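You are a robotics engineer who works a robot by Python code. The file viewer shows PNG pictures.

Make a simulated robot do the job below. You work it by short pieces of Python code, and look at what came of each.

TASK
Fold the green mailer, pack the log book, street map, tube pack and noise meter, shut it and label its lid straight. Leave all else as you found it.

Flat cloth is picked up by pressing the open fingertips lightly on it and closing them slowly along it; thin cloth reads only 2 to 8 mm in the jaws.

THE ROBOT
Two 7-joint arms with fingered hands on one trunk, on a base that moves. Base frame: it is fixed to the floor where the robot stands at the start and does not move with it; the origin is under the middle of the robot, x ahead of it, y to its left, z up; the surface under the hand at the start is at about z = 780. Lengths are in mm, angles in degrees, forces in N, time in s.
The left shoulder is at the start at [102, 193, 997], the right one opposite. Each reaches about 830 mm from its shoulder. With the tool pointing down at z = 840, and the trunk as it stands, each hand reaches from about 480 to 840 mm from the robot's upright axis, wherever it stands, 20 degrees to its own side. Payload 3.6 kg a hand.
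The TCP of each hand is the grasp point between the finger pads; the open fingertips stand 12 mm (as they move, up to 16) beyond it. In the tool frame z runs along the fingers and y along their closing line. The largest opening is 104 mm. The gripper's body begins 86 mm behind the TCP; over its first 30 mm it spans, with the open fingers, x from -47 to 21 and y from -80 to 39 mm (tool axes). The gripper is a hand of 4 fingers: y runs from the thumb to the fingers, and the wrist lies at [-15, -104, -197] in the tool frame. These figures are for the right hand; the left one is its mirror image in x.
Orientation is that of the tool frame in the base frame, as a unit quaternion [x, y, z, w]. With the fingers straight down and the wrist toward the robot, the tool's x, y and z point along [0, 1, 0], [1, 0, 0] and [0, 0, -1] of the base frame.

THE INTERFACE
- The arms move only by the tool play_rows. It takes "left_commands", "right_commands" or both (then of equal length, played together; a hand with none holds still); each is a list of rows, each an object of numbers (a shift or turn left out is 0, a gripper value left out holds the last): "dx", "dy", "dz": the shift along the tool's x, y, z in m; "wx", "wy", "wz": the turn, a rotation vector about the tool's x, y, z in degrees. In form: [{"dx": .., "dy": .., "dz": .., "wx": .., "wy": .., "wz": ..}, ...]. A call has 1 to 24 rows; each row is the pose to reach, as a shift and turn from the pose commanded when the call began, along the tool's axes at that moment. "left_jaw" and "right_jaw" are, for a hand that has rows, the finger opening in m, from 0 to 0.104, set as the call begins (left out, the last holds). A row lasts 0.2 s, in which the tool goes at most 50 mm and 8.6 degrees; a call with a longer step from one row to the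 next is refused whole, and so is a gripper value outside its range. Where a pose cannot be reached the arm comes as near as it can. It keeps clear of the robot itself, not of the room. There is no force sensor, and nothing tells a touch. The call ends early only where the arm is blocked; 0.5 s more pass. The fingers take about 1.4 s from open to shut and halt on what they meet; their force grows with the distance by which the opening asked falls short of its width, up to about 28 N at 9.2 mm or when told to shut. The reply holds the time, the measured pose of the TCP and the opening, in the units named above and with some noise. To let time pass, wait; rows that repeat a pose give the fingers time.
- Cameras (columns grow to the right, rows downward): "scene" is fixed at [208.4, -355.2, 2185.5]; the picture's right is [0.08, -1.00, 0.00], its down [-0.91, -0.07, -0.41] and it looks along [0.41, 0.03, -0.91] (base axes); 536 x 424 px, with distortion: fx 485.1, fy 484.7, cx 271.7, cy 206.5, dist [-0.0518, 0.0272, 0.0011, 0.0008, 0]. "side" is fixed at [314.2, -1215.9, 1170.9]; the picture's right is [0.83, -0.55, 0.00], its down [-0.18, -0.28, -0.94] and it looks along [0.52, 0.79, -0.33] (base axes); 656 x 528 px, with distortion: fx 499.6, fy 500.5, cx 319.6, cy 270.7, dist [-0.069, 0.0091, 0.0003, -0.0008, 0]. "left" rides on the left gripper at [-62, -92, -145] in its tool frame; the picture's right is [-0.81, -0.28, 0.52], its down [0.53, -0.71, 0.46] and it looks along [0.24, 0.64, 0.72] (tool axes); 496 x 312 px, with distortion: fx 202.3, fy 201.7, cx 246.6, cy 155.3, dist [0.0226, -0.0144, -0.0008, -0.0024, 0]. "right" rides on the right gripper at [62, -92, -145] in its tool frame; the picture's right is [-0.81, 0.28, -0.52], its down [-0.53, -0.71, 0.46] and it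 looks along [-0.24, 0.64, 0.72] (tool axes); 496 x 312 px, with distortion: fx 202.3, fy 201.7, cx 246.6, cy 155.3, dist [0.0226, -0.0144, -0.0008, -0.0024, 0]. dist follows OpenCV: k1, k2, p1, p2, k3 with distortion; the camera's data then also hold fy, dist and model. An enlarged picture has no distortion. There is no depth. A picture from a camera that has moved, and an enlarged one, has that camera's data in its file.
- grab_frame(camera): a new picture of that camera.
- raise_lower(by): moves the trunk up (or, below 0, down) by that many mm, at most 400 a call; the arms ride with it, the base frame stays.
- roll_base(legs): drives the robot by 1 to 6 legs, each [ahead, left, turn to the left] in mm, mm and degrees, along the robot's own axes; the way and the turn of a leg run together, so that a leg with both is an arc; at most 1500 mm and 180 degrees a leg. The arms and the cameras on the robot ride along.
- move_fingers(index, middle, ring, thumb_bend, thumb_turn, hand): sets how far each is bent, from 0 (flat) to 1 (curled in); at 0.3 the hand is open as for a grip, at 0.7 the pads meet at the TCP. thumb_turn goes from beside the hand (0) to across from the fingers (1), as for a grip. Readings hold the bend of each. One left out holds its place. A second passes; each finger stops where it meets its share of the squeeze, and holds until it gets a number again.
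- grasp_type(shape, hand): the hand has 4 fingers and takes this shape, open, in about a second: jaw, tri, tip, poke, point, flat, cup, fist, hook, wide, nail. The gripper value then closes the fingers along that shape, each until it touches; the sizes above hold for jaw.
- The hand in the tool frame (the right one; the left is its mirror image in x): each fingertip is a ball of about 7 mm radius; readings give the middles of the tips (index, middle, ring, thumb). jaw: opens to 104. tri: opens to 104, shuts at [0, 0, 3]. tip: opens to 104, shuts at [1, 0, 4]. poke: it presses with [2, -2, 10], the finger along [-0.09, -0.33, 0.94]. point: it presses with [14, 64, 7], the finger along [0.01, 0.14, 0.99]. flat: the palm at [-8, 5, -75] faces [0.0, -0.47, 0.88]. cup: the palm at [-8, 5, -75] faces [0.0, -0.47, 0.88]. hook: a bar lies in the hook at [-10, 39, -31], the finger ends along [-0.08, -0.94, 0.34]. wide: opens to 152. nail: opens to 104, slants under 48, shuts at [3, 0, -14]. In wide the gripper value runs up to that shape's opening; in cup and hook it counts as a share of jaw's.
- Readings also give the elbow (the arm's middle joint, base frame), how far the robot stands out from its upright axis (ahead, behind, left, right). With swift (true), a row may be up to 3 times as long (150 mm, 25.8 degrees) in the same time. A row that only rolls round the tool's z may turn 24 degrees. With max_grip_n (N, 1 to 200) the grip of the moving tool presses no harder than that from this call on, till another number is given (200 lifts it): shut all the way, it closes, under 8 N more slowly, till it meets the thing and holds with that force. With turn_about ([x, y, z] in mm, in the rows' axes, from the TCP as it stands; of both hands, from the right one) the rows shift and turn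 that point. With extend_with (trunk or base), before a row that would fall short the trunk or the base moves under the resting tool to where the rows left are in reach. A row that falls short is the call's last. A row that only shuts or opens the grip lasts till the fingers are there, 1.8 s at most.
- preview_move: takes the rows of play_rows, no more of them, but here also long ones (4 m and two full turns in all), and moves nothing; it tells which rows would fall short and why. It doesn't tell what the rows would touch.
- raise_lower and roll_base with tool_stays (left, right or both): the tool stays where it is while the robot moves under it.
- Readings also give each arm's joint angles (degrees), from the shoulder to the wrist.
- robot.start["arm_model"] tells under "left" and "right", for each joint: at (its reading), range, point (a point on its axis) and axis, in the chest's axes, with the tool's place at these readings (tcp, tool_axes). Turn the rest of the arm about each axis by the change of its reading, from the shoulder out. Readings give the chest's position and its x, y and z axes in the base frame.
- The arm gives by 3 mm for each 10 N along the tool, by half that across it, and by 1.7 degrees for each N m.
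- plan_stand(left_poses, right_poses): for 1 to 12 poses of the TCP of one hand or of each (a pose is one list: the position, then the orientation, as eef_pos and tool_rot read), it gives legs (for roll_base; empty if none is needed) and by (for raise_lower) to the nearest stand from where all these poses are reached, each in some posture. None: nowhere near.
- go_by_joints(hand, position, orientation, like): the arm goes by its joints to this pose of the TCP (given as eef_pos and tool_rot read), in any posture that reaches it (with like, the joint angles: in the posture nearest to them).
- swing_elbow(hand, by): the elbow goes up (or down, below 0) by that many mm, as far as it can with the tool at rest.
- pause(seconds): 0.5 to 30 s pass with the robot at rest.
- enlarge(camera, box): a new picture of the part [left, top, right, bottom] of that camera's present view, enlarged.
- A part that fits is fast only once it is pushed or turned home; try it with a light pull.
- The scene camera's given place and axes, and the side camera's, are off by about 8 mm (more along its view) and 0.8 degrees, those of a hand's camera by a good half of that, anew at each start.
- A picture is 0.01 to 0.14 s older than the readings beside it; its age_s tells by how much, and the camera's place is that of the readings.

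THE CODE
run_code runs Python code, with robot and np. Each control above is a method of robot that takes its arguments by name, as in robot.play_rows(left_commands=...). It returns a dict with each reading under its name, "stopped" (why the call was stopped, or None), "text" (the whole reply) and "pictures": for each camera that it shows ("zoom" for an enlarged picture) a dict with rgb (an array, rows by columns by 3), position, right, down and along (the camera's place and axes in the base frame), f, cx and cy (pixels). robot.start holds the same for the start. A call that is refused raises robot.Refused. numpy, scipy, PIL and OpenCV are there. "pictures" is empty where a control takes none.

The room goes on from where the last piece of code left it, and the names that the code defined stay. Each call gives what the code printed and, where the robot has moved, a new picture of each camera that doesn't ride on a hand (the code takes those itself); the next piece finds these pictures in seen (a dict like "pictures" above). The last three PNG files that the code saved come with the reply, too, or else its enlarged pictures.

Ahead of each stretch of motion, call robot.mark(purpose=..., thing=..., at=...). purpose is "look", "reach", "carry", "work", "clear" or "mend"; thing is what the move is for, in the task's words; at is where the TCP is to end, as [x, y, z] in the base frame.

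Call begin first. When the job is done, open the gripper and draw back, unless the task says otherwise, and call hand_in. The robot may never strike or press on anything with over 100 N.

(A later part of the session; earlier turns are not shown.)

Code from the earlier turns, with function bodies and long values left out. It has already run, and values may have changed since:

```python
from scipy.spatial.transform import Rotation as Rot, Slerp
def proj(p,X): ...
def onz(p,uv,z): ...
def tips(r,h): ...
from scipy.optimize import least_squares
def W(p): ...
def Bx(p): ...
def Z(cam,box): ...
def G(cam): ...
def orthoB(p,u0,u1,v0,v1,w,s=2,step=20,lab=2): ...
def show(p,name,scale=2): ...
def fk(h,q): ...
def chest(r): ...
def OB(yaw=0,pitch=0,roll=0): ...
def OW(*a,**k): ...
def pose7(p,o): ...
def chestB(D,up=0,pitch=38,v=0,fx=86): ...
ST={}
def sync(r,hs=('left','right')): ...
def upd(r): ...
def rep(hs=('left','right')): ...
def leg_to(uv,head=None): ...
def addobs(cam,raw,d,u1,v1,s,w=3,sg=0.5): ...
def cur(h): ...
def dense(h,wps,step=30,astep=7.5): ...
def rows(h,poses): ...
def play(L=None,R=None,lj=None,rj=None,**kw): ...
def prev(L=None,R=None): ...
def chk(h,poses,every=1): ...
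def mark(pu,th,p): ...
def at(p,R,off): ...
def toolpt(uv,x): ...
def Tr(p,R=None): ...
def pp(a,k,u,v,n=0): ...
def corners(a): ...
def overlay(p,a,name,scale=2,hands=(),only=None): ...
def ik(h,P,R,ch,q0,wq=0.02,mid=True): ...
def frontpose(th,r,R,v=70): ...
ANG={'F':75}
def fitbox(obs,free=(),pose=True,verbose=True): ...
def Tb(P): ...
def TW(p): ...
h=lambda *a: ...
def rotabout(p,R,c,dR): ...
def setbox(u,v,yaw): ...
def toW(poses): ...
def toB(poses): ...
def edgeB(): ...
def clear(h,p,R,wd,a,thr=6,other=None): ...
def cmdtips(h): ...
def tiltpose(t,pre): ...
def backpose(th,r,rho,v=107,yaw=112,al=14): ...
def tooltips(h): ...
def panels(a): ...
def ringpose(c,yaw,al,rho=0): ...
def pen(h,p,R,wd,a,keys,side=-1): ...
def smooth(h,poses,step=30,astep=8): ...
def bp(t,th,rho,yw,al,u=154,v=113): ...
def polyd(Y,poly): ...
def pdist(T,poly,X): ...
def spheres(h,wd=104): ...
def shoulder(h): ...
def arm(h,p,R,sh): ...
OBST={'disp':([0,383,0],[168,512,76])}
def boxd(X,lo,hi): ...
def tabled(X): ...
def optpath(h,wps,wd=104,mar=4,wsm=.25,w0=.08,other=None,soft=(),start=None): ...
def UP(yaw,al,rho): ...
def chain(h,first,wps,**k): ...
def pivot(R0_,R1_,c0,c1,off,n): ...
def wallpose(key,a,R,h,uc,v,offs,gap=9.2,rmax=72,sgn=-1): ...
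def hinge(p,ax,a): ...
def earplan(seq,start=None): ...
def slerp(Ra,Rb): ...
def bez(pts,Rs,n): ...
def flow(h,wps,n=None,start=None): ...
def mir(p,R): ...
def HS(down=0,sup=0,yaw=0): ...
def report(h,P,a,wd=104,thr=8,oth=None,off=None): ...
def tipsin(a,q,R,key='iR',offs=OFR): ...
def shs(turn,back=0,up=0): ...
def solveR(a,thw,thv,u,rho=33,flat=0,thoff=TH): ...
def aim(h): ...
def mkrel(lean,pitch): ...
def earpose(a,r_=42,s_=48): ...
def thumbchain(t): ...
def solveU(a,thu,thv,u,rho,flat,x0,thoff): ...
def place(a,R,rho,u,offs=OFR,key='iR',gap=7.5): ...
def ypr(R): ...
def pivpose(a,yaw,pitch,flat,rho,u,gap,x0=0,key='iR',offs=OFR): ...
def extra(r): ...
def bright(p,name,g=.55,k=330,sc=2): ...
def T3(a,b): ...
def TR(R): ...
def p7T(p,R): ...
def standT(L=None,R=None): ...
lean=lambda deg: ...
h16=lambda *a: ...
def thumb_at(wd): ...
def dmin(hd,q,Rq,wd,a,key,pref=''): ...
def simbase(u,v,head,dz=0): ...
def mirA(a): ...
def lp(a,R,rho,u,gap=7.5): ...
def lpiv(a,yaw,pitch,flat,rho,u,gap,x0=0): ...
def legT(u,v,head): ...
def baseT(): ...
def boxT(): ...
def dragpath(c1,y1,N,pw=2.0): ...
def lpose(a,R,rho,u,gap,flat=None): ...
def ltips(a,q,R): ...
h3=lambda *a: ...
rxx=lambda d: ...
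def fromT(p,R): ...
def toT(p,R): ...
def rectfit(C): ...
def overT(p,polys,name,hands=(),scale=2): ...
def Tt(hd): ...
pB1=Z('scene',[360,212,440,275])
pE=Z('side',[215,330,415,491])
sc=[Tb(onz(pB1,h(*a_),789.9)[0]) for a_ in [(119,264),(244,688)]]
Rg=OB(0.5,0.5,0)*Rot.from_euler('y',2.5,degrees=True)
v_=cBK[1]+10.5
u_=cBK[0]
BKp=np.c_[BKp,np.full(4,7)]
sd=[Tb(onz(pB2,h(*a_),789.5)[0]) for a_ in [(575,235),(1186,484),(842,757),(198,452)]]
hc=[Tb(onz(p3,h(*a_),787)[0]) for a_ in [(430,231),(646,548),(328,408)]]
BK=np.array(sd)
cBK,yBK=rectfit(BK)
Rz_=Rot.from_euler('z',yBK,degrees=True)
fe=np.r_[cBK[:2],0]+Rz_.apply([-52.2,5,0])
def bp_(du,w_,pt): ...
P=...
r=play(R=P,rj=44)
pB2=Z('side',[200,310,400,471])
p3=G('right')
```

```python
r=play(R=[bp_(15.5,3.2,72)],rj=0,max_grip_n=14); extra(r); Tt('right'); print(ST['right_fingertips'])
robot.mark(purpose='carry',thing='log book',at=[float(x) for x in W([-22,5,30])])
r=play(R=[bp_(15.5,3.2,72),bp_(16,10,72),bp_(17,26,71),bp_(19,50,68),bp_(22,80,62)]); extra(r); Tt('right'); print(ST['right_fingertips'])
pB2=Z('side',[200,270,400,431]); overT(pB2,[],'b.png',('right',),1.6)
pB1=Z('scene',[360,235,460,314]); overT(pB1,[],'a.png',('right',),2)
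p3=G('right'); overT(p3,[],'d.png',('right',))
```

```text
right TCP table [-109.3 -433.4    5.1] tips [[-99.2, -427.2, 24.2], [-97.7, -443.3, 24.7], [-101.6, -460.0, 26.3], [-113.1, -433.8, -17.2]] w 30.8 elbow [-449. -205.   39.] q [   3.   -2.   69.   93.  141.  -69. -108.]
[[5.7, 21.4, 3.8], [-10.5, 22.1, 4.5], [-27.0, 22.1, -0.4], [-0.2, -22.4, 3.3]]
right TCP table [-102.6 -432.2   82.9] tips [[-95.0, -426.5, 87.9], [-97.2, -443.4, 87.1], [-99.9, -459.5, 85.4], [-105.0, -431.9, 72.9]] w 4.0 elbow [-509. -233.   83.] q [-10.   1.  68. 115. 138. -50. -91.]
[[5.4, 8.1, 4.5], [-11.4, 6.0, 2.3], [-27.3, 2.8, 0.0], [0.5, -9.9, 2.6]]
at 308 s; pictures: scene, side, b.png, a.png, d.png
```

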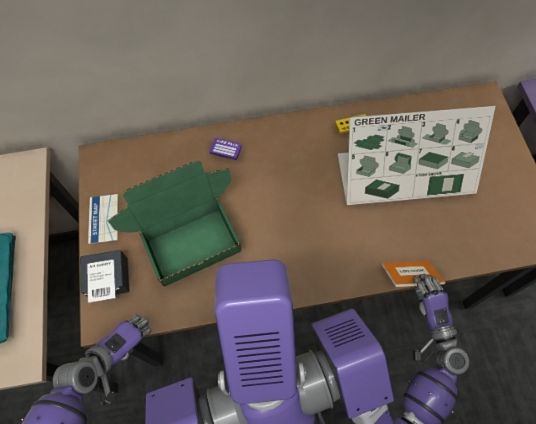

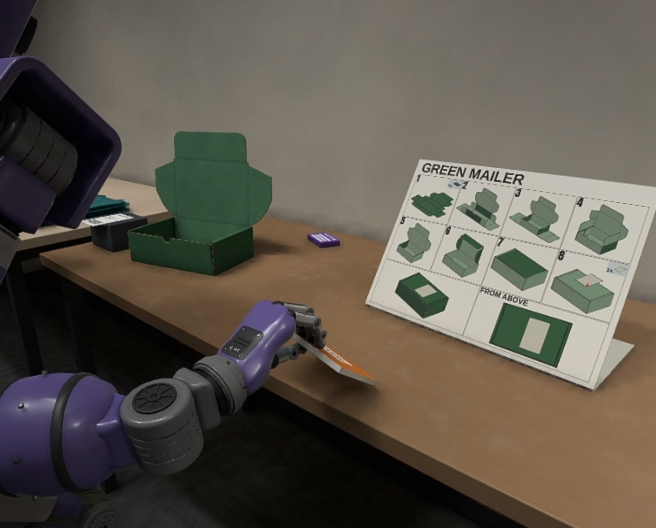

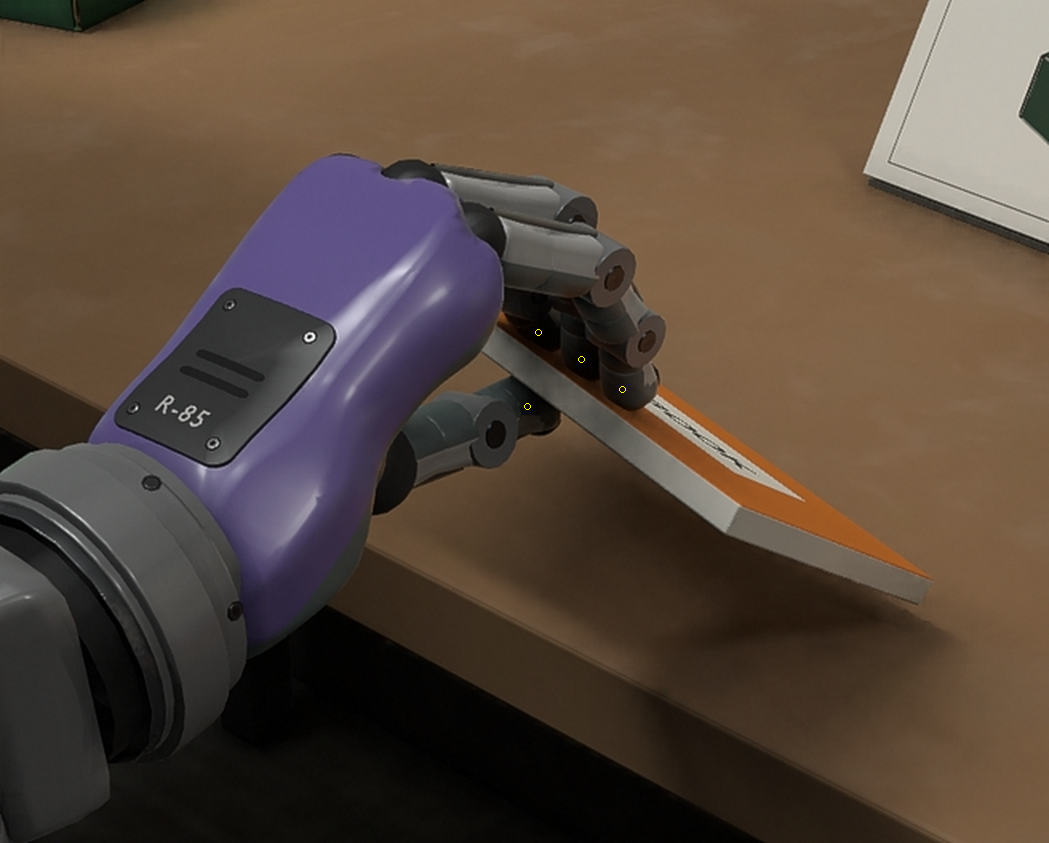

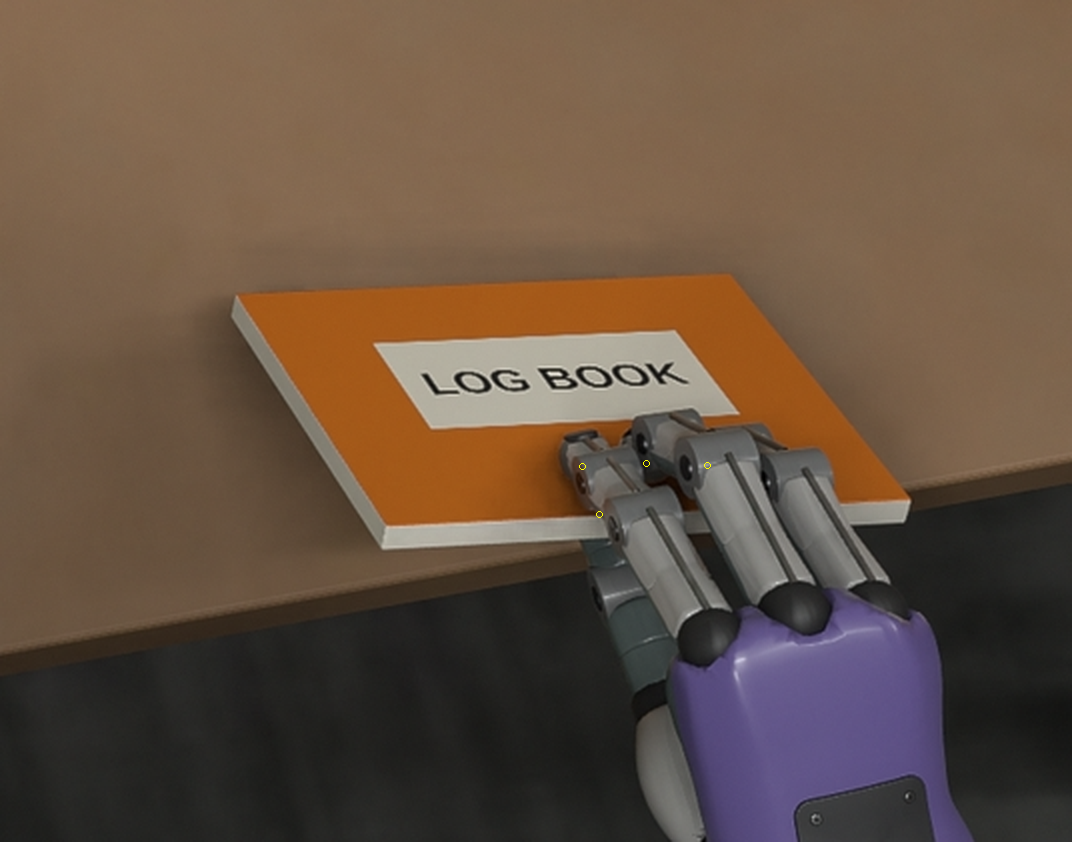

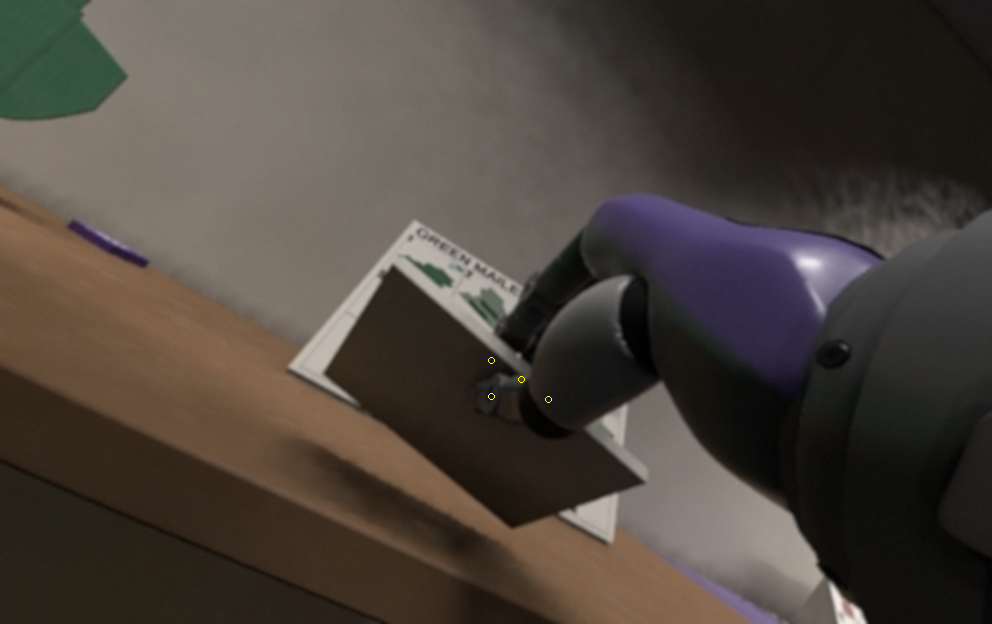

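```python
def fititem(obs,dims,x0):
    "obs: (pic,uv,(sx,sy,sz)); returns centre (table) and rotation (table)"
    def f(x):
        R=Rot.from_rotvec(np.radians(x[3:])); o=[]
        for p,uv,s in obs:
            X=TW(x[:3]+R.apply(np.array(s)*dims/2)); o+=list((proj(p,X)[0]-uv)*np.linalg.norm(X-p['position'])/p['f'])
        return o
    s=least_squares(f,x0); print('res',np.round(s.fun,1)); return s.x[:3],Rot.from_rotvec(np.radians(s.x[3:]))
def meas(hd): return Tb(ST[hd+'_eef_pos']), TR(Rot.identity()).inv()*Rot.from_quat(ST[hd+'_tool_rot'])
DB=np.array([104.5,147.5,7.])
obs=[(pB1,h(237,295),(1,1,1)),(pB1,h(730,274),(1,-1,1)),(pB1,h(910,501),(-1,-1,1)),(pB1,h(388,526),(-1,1,1)),(pB2,h16(933,578),(1,-1,1)),(pB2,h16(740,504),(-1,-1,1)),(pB2,h16(724,531),(-1,-1,-1)),(p3,h(391,267),(-1,1,-1)),(p3,h(326,373),(1,1,-1)),(p3,h(512,527),(1,-1,-1)),(p3,h(646,483),(-1,-1,-1))]
c_,R_=fititem(obs,DB,[-70,-435,55,0,35,0]); pt,Rt=meas('right')
relc=Rt.inv().apply(c_-pt); relR=Rt.inv()*R_; print('centre in tool',relc.round(1),'axes in tool',relR.as_matrix().T.round(2))
print('tips in book',R_.inv().apply(Tb(tips(ST,'right'))-c_).round(1)); print('book corners',(c_+R_.apply(np.array([[1,1,-1],[1,-1,-1],[-1,-1,-1],[-1,1,-1]])*DB/2)).round())
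p1=Z('scene',[100,150,290,300]); overlay(p1,ANG,'a.png')
p2=Z('side',[110,120,310,281]); overlay(p2,ANG,'b.png',scale=1.6)
```

```text
res [-0.2 -0.7  0.1 -0.8  0.  -0.2 -0.5  0.6  0.4  0.8 -0.1  1.3 -0.1  1.1  1.  -1.4 -1.1  0.5  0.7 -0.2 -0.1 -1.3]
centre in tool [-5.  -5.6 38.6] axes in tool [[-0.  -0.1  1. ]
 [ 1.   0.2  0. ]
 [-0.2  1.   0.1]]
tips in book [[-35.5  12.1   7. ]
 [-37.4  -4.8   8.3]
 [-39.3 -21.1   8.3]
 [-35.2   3.5  -9.7]]
book corners [[ -24. -361.   40.]
 [ -36. -506.   14.]
 [-121. -509.   74.]
 [-110. -365.  100.]]
at 308 s; pictures: a.png, b.png
```

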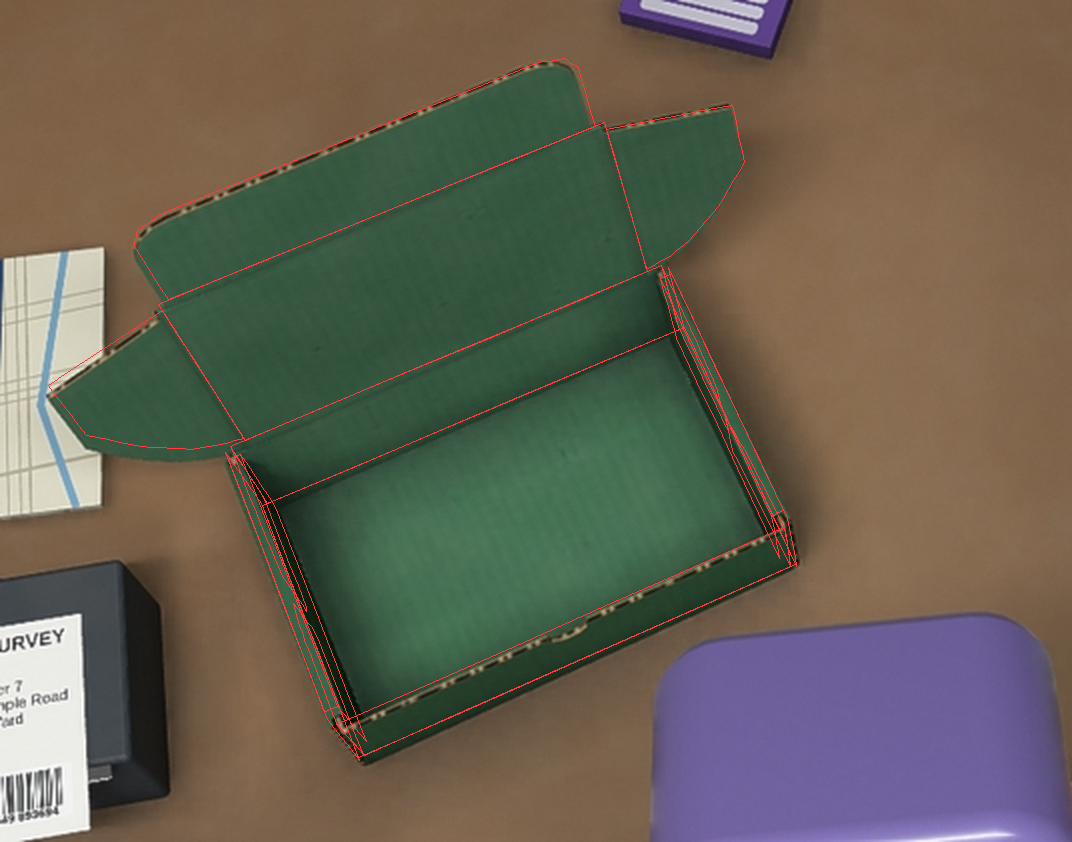

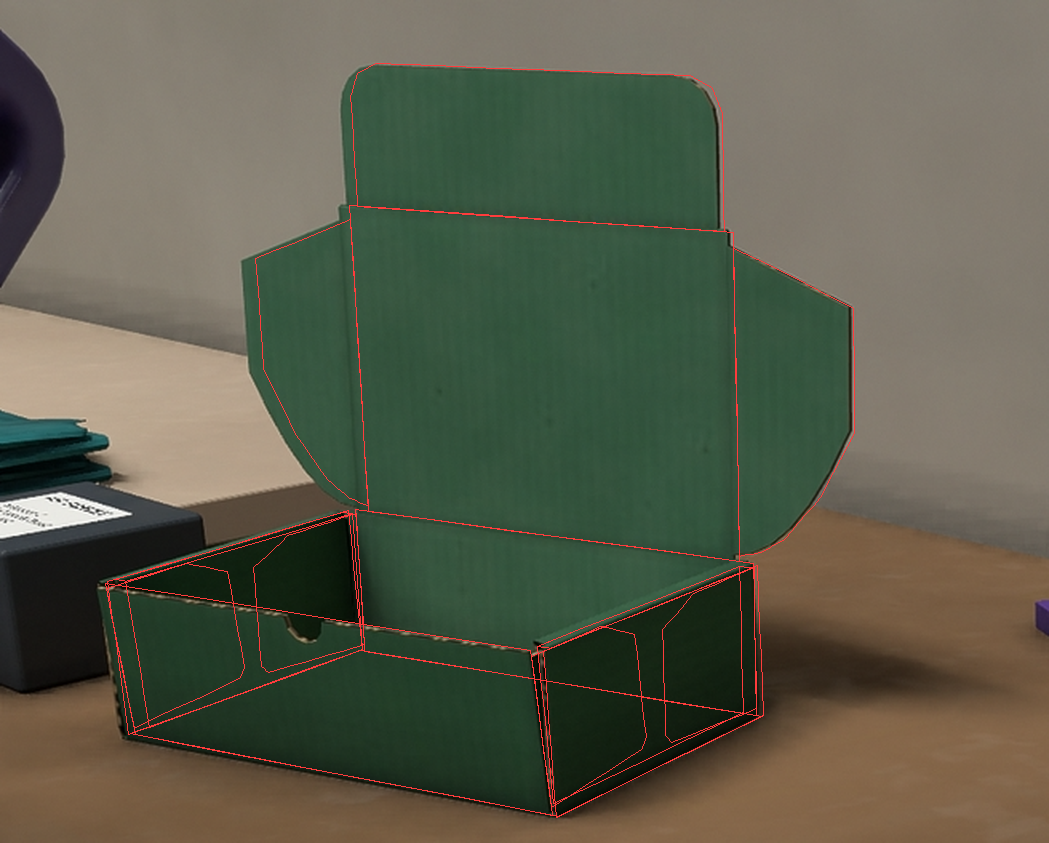

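```python
obs=[(p1,h(47,397),'dL',279,180,0),(p1,h(733,104),'dR',279,-180,0),(p1,h(342,730),'F',-155,123.3,0),(p1,h(779,532),'F',-155,-123.3,0),(p1,h(799,566),'oR',-80.5,-126.5,-1.5),(p1,h(233,457),'B',154.5,123.3,0),(p1,h(660,269),'B',154.5,-123.3,0),
(p2,h16(242,261),'dL',279,180,0),(p2,h16(851,307),'dR',279,-180,0),(p2,h16(100,587),'F',-155,123.3,0),(p2,h16(537,652),'F',-155,-123.3,0),(p2,h16(556,817),'oR',-80.5,-126.5,-1.5),(p2,h16(762,715),'oR',80.5,-126.5,-1.5),(p2,h16(340,206),'lid',309,118,0),(p2,h16(731,231),'lid',309,-118,0)]
fitbox(obs,['F','B','lid'])
r=upd(robot.raise_lower(by=80)); extra(r); sync(ST); Tt('right'); Tt('left'); print(Tb(ST['chest position']).round(),ST['right_fingertips'])
PB_=np.array([-36.5,4,0]); relP=relc+relR.apply(PB_); print('pinch in tool',relP.round(1))
def layp(phi,gam,E,dims=DB,PB_=PB_):
    Rb=Rot.from_euler('y',phi,degrees=True); c=np.array(E,float)-Rb.apply([dims[0]/2,0,-dims[2]/2]); Pp=c+Rb.apply(PB_)
    Rh=Rot.from_euler('y',gam,degrees=True)*Rb*relR.inv(); return (Pp-Rh.apply(relP),Rh),c+Rb.apply(np.array([[1,1,-1],[1,-1,-1],[-1,-1,-1],[-1,1,-1],[1,1,1],[1,-1,1]])*dims/2)
E=[69,0,3.5]
LAY=[layp(*x,E)[0] for x in [(60,0),(52,9),(43,21),(34,34),(26,46)]]
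for q,Rq in LAY: print(ypr(Rq).round())
above=layp(58,0,[48,-8,100])[0]; mid=layp(60,0,[62,-1,45])[0]
p0,R0_=cur('right'); sl_=slerp(R0_,above[1])
P=flow('right',[(p0*.6+above[0]*.4+[-25,-20,25],sl_(.55)),(above[0]+[-35,-90,22],sl_(.92)),above,mid,LAY[0]])
for q,Rq in P+LAY[1:]:
    wr,el,D,q6,ball=arm('right',q,Rq,shoulder('right')); X=q+Rq.apply(relc+relR.apply(np.array([[sx,sy,0] for sx in(-1,0,1) for sy in(-1,-.5,0,.5,1)])*DB/2))
    d=min(pdist(T,poly,X).min() for k,(T,poly) in panels(ANG).items() if k!='base')-3.5
    print(q.round(),'D',int(D),'q6',int(q6),'elbow',Tb(W(el)).round(),'ball w',int(ball[2]),'book gap',int(d),'low',int(X[:,2].min()),clear('right',q,Rq,5,ANG,10))
prev(R=P+LAY[1:])
```

```text
box in table frame [147.6 180.1   0. ] yaw 15.82 {'F': 85.9, 'tilt': 0.0, 'B': 88.4, 'lid': -1.8, 'oL': 90.0, 'eBL': 90.0, 'rx': 0.0, 'ry': 0.0, 'dz': 0.0, 'eBR': 90.0, 'oR': 90.0, 'eFR': 92.0, 'eFL': 90.0, 'iR': 180.0, 'sR': 90.0, 'iL': 180.0, 'sL': 90.0} res mm [ 0.3 -0.4 -1.9  1.5 -1.2  0.2  3.5 -2.6  0.8  0.1 -1.5 -0.   0.   0.8  1.8 -0.8 -0.6  0.5 -0.  -1.  -2.3 -0.4  1.3  0.6  0.3  0.5 -2.1 -0.   1.5  0.9]
right TCP table [-103.5 -431.9  160.4] tips [[-95.9, -426.2, 165.4], [-98.1, -443.1, 164.6], [-100.5, -459.4, 163.1], [-105.8, -430.8, 149.3]] w 3.0 elbow [-450. -198.  106.] q [  2.  -3.  80. 116. 118. -63. -77.]
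left TCP table [-136.   331.2  220.1] tips [[-120.4, 305.1, 219.0], [-108.5, 317.2, 221.8], [-96.1, 327.3, 228.3], [-155.0, 352.7, 213.2]] w 43.5 elbow [-504.  491.  468.] q [ 79. 113. -59. 140. 121. -34. -47.]
[-374.   19.  403.] [[5.4, 8.1, 4.5], [-11.4, 6.0, 2.3], [-27.6, 3.2, 0.3], [1.2, -10.8, 3.3]]
pinch in tool [-1.  -0.3  2.5]
[15. 36. -7.]
[15. 35. -7.]
[15. 32. -6.]
[14. 28. -5.]
[13. 25. -4.]
[-387. -489.  167.] D 338 q6 106 elbow [-239. -161.   91.] ball w 146 book gap 376 low 100 
[-365. -457.  174.] D 307 q6 51 elbow [-498. -198.  133.] ball w 170 book gap 339 low 106 
[-343. -426.  180.] D 278 q6 22 elbow [-564. -317.  254.] ball w 223 book gap 301 low 111 
[-320. -396.  186.] D 252 q6 15 elbow [-548. -360.  284.] ball w 242 book gap 264 low 115 
[-296. -366.  190.] D 230 q6 8 elbow [-525. -384.  283.] ball w 250 book gap 228 low 119 
[-272. -337.  193.] D 213 q6 9 elbow [-493. -402.  268.] ball w 252 book gap 192 low 120 
[-246. -308.  194.] D 203 q6 19 elbow [-449. -418.  249.] ball w 248 book gap 156 low 121 
[-218. -281.  196.] D 202 q6 29 elbow [-397. -421.  221.] ball w 242 book gap 120 low 122 
[-188. -255.  197.] D 210 q6 38 elbow [-343. -411.  194.] ball w 235 book gap 87 low 123 
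[-157. -229.  198.] D 225 q6 45 elbow [-292. -392.  174.] ball w 231 book gap 61 low 124 
[-127. -203.  199.] D 245 q6 50 elbow [-246. -367.  162.] ball w 230 book gap 48 low 124 
[ -99. -176.  200.] D 269 q6 54 elbow [-208. -339.  155.] ball w 230 book gap 47 low 125 
[ -72. -148.  201.] D 294 q6 56 elbow [-177. -309.  153.] ball w 232 book gap 45 low 125 
[ -49. -120.  201.] D 319 q6 58 elbow [-152. -279.  154.] ball w 235 book gap 44 low 125 
[-30. -89. 201.] D 342 q6 59 elbow [-134. -248.  156.] ball w 238 book gap 43 low 124 
[-16. -47. 196.] D 369 q6 60 elbow [-122. -209.  156.] ball w 237 book gap 37 low 119 
[ -3. -10. 185.] D 396 q6 59 elbow [-117. -176.  156.] ball w 231 book gap 31 low 108 
[  9.   1. 163.] D 418 q6 56 elbow [-118. -165.  155.] ball w 220 book gap 19 low 85 
[ 20.   4. 122.] D 444 q6 50 elbow [-126. -162.  149.] ball w 194 book gap 9 low 43 
[26.  5. 84.] D 465 q6 45 elbow [-134. -159.  143.] ball w 167 book gap 2 low 5 
[16.  5. 78.] D 460 q6 46 elbow [-139. -163.  139.] ball w 164 book gap 14 low -2 
[ 5.  5. 69.] D 455 q6 48 elbow [-141. -166.  138.] ball w 164 book gap 31 low -13 
[-4.  5. 58.] D 453 q6 51 elbow [-141. -166.  138.] ball w 166 book gap 40 low -26 
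[-10.   5.  48.] D 455 q6 53 elbow [-139. -165.  139.] ball w 167 book gap 40 low -38 
right hand would fall short: row 5, 6, 7, 8, 9, 10, 11, 12, 13, 14, 15, 16, 17, 18, 19, 20 (row 5: joint 4 at its end (1 is at the shoulder); short by 17.0 mm and 1.0 degrees; another posture of the arm reaches the last pose; with extend_with the robot looks for a place from which the rows are in reach)
right fingertips at the last pose, as now bent (base frame): [[698.0, -44.0, 829.0], [707.0, -57.0, 830.0], [716.0, -72.0, 833.0], [688.0, -59.0, 822.0]]
at 309 s; pictures: scene, side
```

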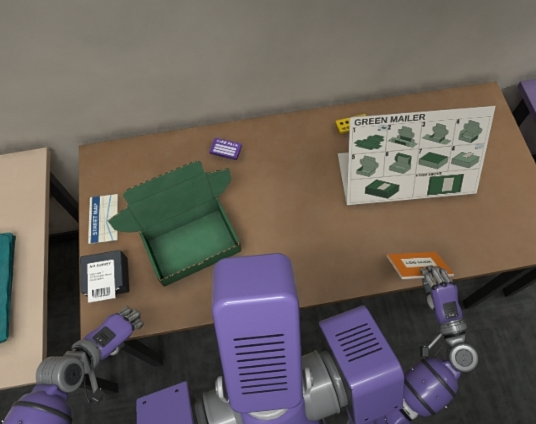

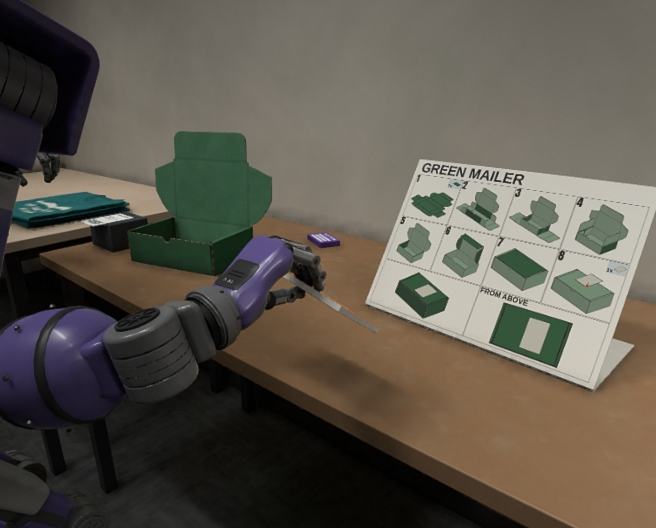

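```python
P=flow('right',[(fromT([15,-385,178],OB(0))[0],sl_(.35)),(fromT([85,-250,195],OB(0))[0],sl_(.7)),(above[0]+[-18,-110,20],sl_(.95)),above,mid,LAY[0]])
def itemX(q,Rq,dims): return q+Rq.apply(relc+relR.apply(np.array([[sx,sy,0] for sx in(-1,0,1) for sy in(-1,-.5,0,.5,1)])*dims/2))
for q,Rq in P:
    wr,el,D,q6,ball=arm('right',q,Rq,shoulder('right')); X=itemX(q,Rq,DB)
    d=min(pdist(T,poly,X).min() for k,(T,poly) in panels(ANG).items() if k!='base')-3.5
    print(q.round(),'D',int(D),'q6',int(q6),'elbow',Tb(W(el)).round(),'ball w',int(ball[2]),'gap',int(d),'board',int(boxd(X,*OBST['board']).min()),clear('right',q,Rq,5,ANG,10))
prev(R=P+LAY[1:])
```

```text
[-366. -519.  166.] D 359 q6 62 elbow [-429. -214.  101.] ball w 149 gap 390 board 152 
[-326. -515.  171.] D 353 q6 43 elbow [-475. -279.  141.] ball w 173 gap 368 board 120 
[-291. -509.  177.] D 349 q6 36 elbow [-465. -315.  154.] ball w 187 gap 349 board 89 
[-260. -498.  182.] D 344 q6 32 elbow [-449. -340.  161.] ball w 199 gap 327 board 62 
[-232. -472.  187.] D 329 q6 27 elbow [-435. -360.  170.] ball w 210 gap 294 board 42 
[-206. -438.  192.] D 311 q6 23 elbow [-417. -377.  177.] ball w 221 gap 255 board 27 
[-182. -403.  195.] D 297 q6 23 elbow [-392. -390.  181.] ball w 229 gap 216 board 13 
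[-159. -372.  196.] D 290 q6 24 elbow [-363. -399.  183.] ball w 233 gap 183 board 27 
[-136. -341.  197.] D 286 q6 27 elbow [-329. -401.  182.] ball w 235 gap 151 board 60 
[-113. -308.  197.] D 288 q6 32 elbow [-291. -396.  178.] ball w 236 gap 120 board 95 
[ -90. -274.  198.] D 294 q6 37 elbow [-253. -383.  174.] ball w 237 gap 90 board 129 
[ -69. -240.  198.] D 303 q6 42 elbow [-218. -363.  170.] ball w 237 gap 62 board 166 
[ -50. -205.  199.] D 315 q6 47 elbow [-187. -339.  167.] ball w 238 gap 44 board 205 
[ -34. -170.  199.] D 329 q6 50 elbow [-161. -311.  165.] ball w 239 gap 43 board 244 
[ -21. -134.  199.] D 344 q6 53 elbow [-141. -281.  164.] ball w 240 gap 43 board 282 
[-12. -96. 199.] D 358 q6 56 elbow [-126. -249.  162.] ball w 241 gap 39 board 321 
[ -7. -49. 194.] D 377 q6 59 elbow [-118. -209.  159.] ball w 237 gap 34 board 368 
[ -1. -11. 185.] D 398 q6 59 elbow [-117. -176.  157.] ball w 232 gap 29 board 406 
[  8.   1. 165.] D 417 q6 56 elbow [-119. -166.  155.] ball w 221 gap 20 board 420 
[ 20.   4. 123.] D 443 q6 51 elbow [-126. -162.  149.] ball w 194 gap 9 board 426 
[26.  5. 84.] D 465 q6 45 elbow [-134. -159.  143.] ball w 167 gap 2 board 429 
every row is in reach
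right fingertips at the last pose, as now bent (base frame): [[698.0, -44.0, 829.0], [707.0, -57.0, 830.0], [716.0, -72.0, 833.0], [688.0, -59.0, 822.0]]
at 309 s; pictures: scene, side
```

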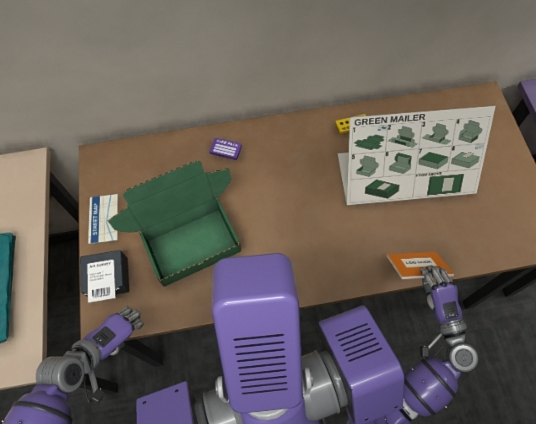

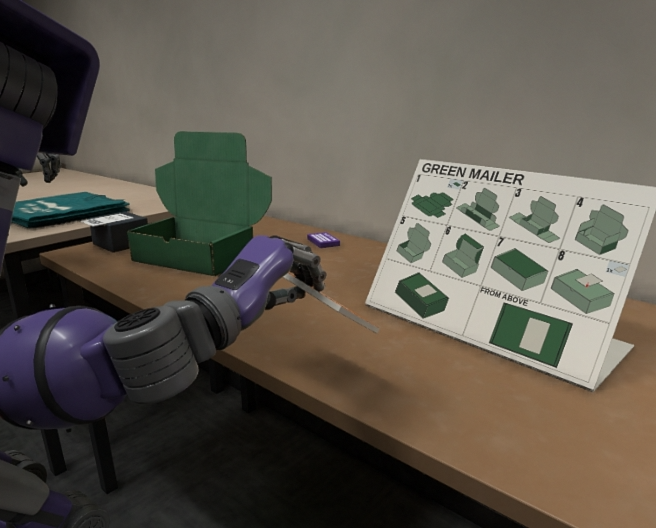

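```python
robot.mark(purpose='carry',thing='log book',at=[float(x) for x in W(LAY[-1][0])])
r=play(R=P[:19]); extra(r); Tt('right'); print(ST['right_fingertips'])
def itempoly(hd,dims):
    pt,Rt=meas(hd); return [pt+Rt.apply(relc+relR.apply(np.array([[1,1,s],[1,-1,s],[-1,-1,s],[-1,1,s]])*dims/2)) for s in (1,-1)]
p1=Z('scene',[110,160,280,294]); overT(p1,itempoly('right',DB),'a.png',('right',))
p2=Z('side',[100,140,290,293]); overT(p2,itempoly('right',DB),'b.png',('right',),1.6)
p3=G('right'); overT(p3,itempoly('right',DB),'d.png',('right',))
```

```text
right TCP table [154.9 182.6 166.5] tips [[160.6, 191.7, 167.3], [165.4, 175.4, 169.6], [169.5, 159.5, 171.4], [149.8, 178.2, 157.0]] w 2.6 elbow [-139. -149.  141.] q [ 60.   6. -48. 104. -17. -61.  36.]
[[5.4, 8.1, 4.5], [-11.4, 6.0, 2.3], [-27.6, 3.2, 0.3], [-0.6, -11.1, 3.6]]
at 314 s; pictures: scene, side, a.png, b.png, d.png
```

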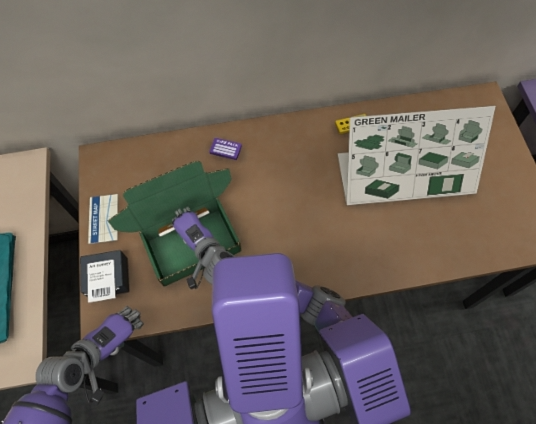

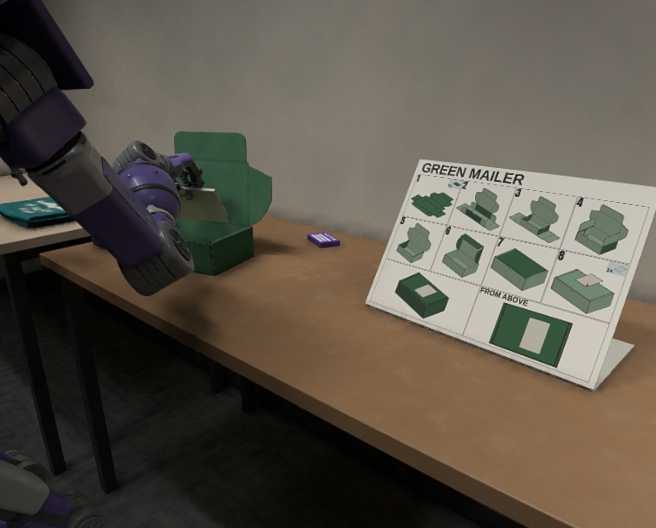

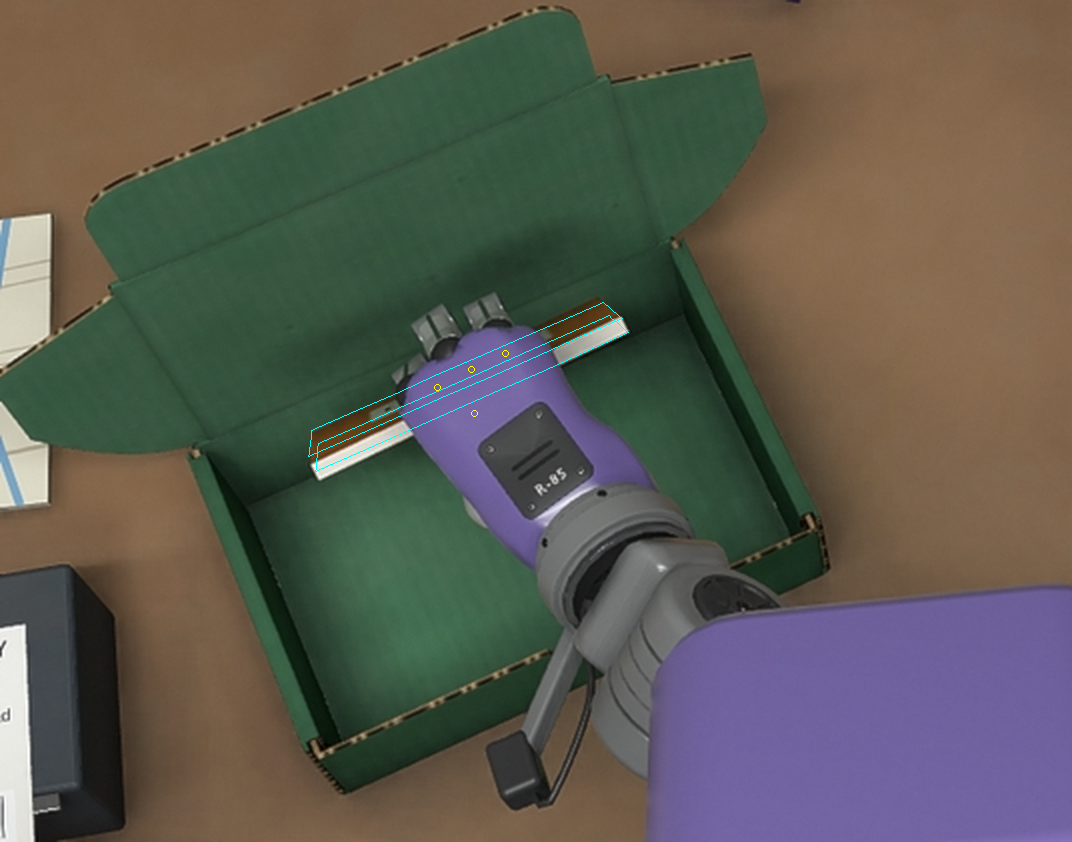

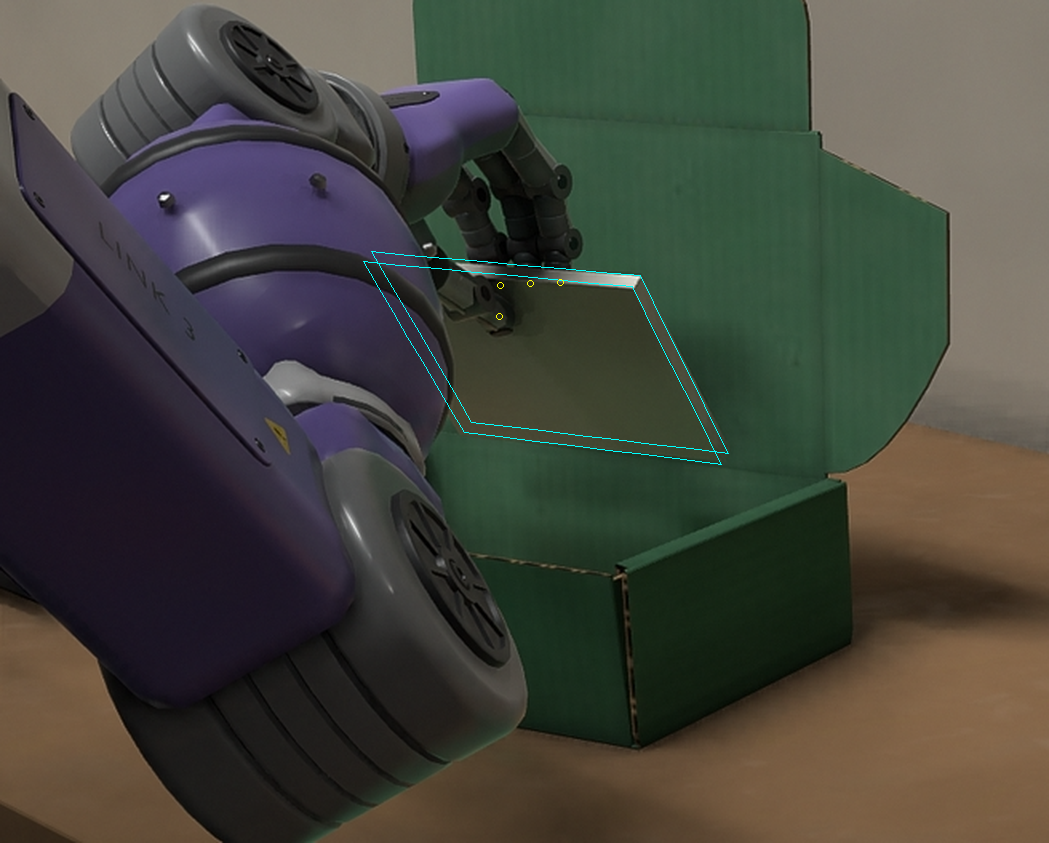

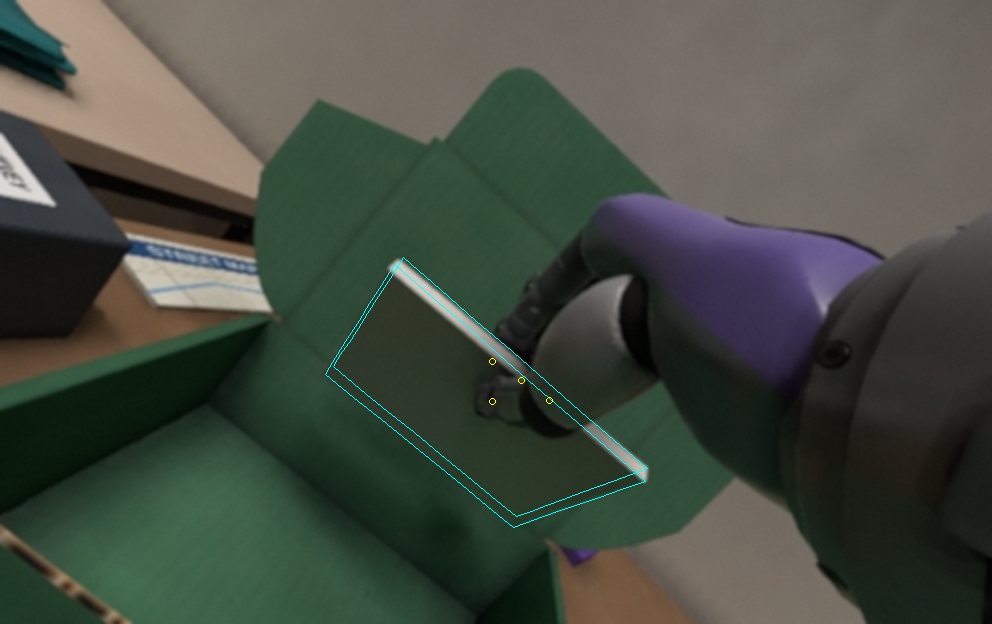

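```python
E=[66,0,2.5]
LAY=[layp(*x,E)[0] for x in [(60,0),(52,9),(43,20),(35,31),(28,41)]]
r=play(R=[layp(60,0,[58,-1,48])[0],layp(60,0,[64,0,16])[0],LAY[0]]); extra(r)
r=play(R=smooth('right',LAY[1:],14),rj=0,max_grip_n=6); extra(r); rep(['right']); print(ST['right_fingertips'])
p1=Z('scene',[110,160,280,294]); overlay(p1,ANG,'a.png',hands=('right',),only=['base','B'])
p3=G('right'); overT(p3,[Tb(W(layp(28,41,E)[1][:4]))],'d.png',('right',))
```

```text
right tcp [-11.4   6.6  53.6] err [0.5 1.6 4.1] rot err [-0.1 -1.1 -0.1] w 3.1 wide q [ 53.   6. -49.  95. -18. -55.  40.] el [-400. -232.  123.]
   tips [[-3.5, 14.4, 52.4], [-1.4, -2.3, 54.5], [-4.6, -19.4, 56.7], [-22.7, 3.7, 42.4]]
t 316.0 base [199.1, -363.9, 24.6] chest [-545.8  -13.1  402.7]
[[6.2, 7.8, 5.1], [-10.7, 7.1, 3.8], [-27.0, 1.8, -0.1], [0.3, -15.6, 4.3]]
at 316 s; pictures: scene, side, a.png, d.png
```

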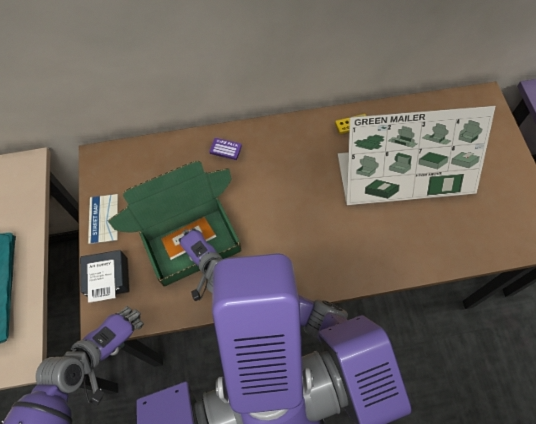

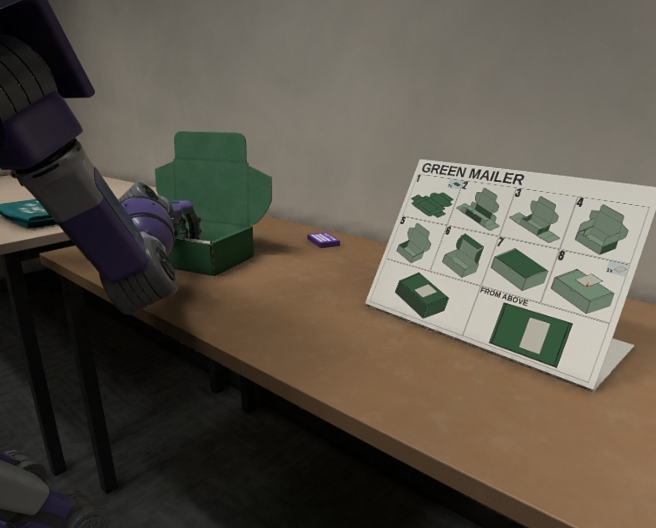

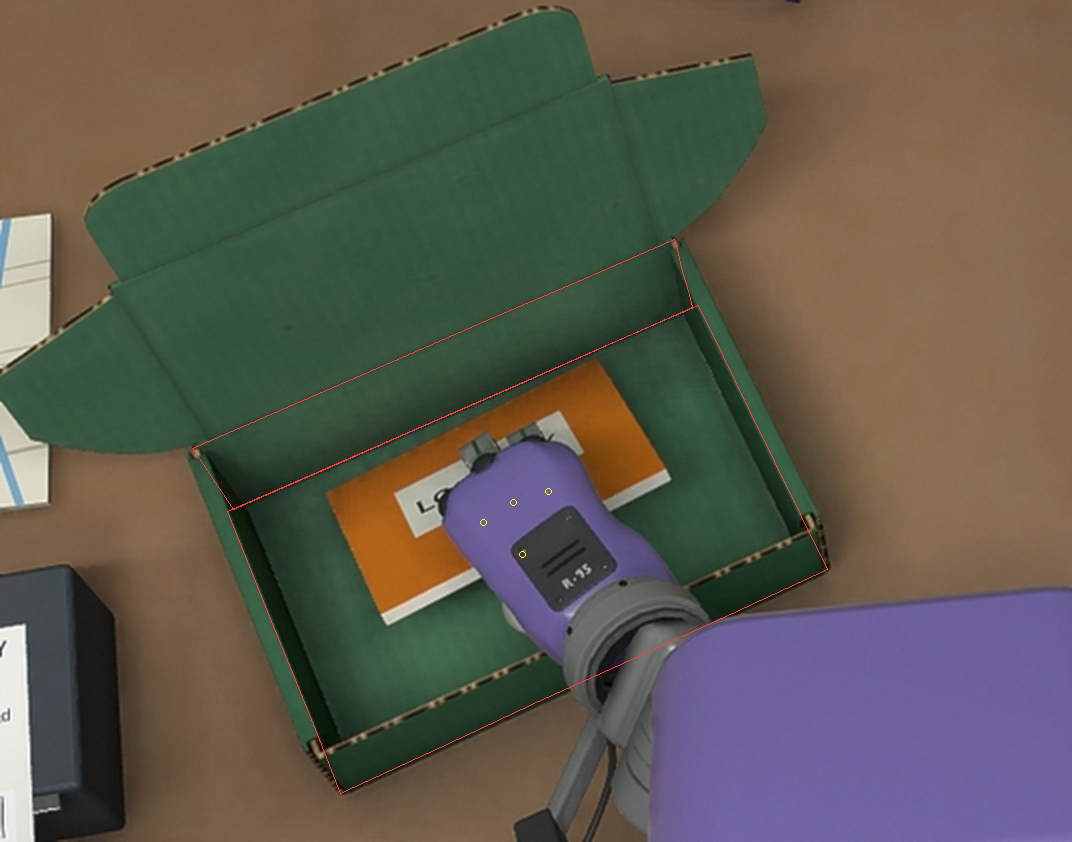

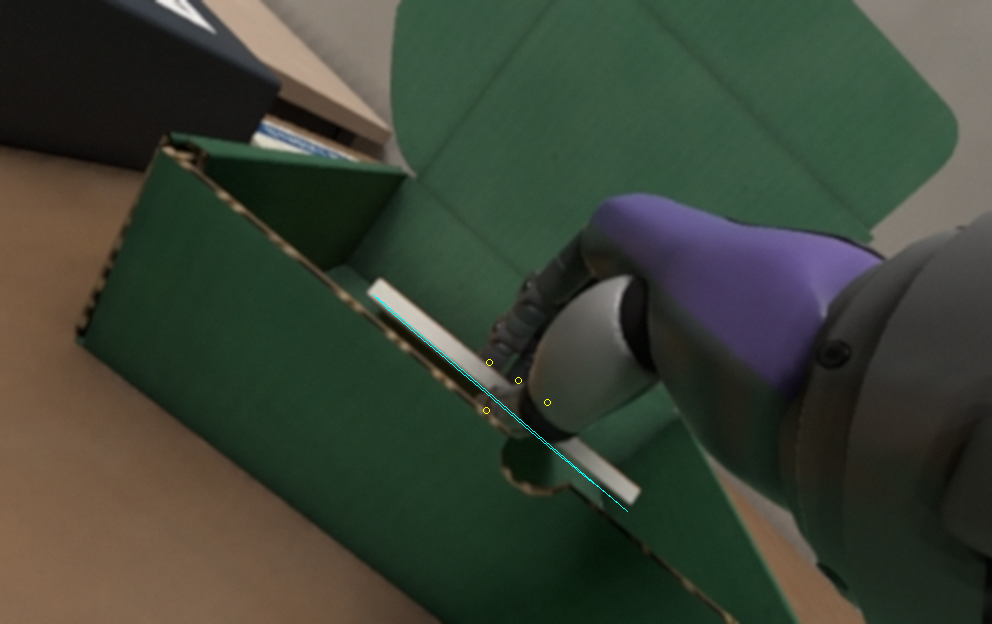

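```python
tho=np.array([0,-21,3.5]); P=[]
for u_,w_,pt in [(-27,32,25),(-31,24,23),(-34,17,21),(-38,12,18),(-43,11,14),(-47,13,10)]:
    Rq=OB(8*(pt-8)/17,pt,-3*(pt-8)/17); P.append((at([u_,3,w_],Rq,tho),Rq))
report('right',P,ANG,wd=27,thr=8,off=tho)
r=play(R=P,rj=27); extra(r); rep(['right']); print(ST['right_fingertips'])
p1=Z('scene',[110,160,280,294]); overlay(p1,ANG,'a.png',hands=('right',),only=['base','B'])
p3=G('right'); overlay(p3,ANG,'d.png',hands=('right',),only=['base','F'])
```

```text
0 [-10.   6.  44.] [-27.   3.  32.] D 460 q6 56 ballT 91 
1 [-13.   5.  35.] [-31.   3.  24.] D 462 q6 57 ballT 90 F/th2:4
2 [-16.   5.  28.] [-34.   3.  17.] D 466 q6 58 ballT 89 base/th0:4 F/th2:1 table/th0:7
3 [-19.   5.  22.] [-38.   3.  12.] D 469 q6 61 ballT 91 base/th0:-1 F/th2:-1 table/th0:2
4 [-23.   4.  19.] [-43.   3.  11.] D 471 q6 64 ballT 98 base/th0:-2 F/th2:0 table/th0:1
5 [-27.   3.  20.] [-47.   3.  13.] D 474 q6 68 ballT 107 base/th0:0 F/th2:2 table/th0:3
right tcp [-26.5   3.9  21.2] err [0.5 0.6 1.1] rot err [-0.1 -0.2  0.1] w 29.2 wide q [ 57.  -1. -47.  88. -10. -73.  42.] el [-376. -199.  133.]
   tips [[-5.5, 9.1, 21.0], [-5.2, -7.2, 20.8], [-5.7, -22.9, 24.8], [-47.0, 3.8, 14.4]]
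t 317.7 base [199.1, -363.9, 24.6] chest [-545.3  -13.2  403. ]
[[4.8, 20.7, 3.9], [-11.5, 20.7, 4.2], [-27.2, 20.6, 0.3], [0.3, -21.4, 3.0]]
at 318 s; pictures: scene, side, a.png, d.png
```

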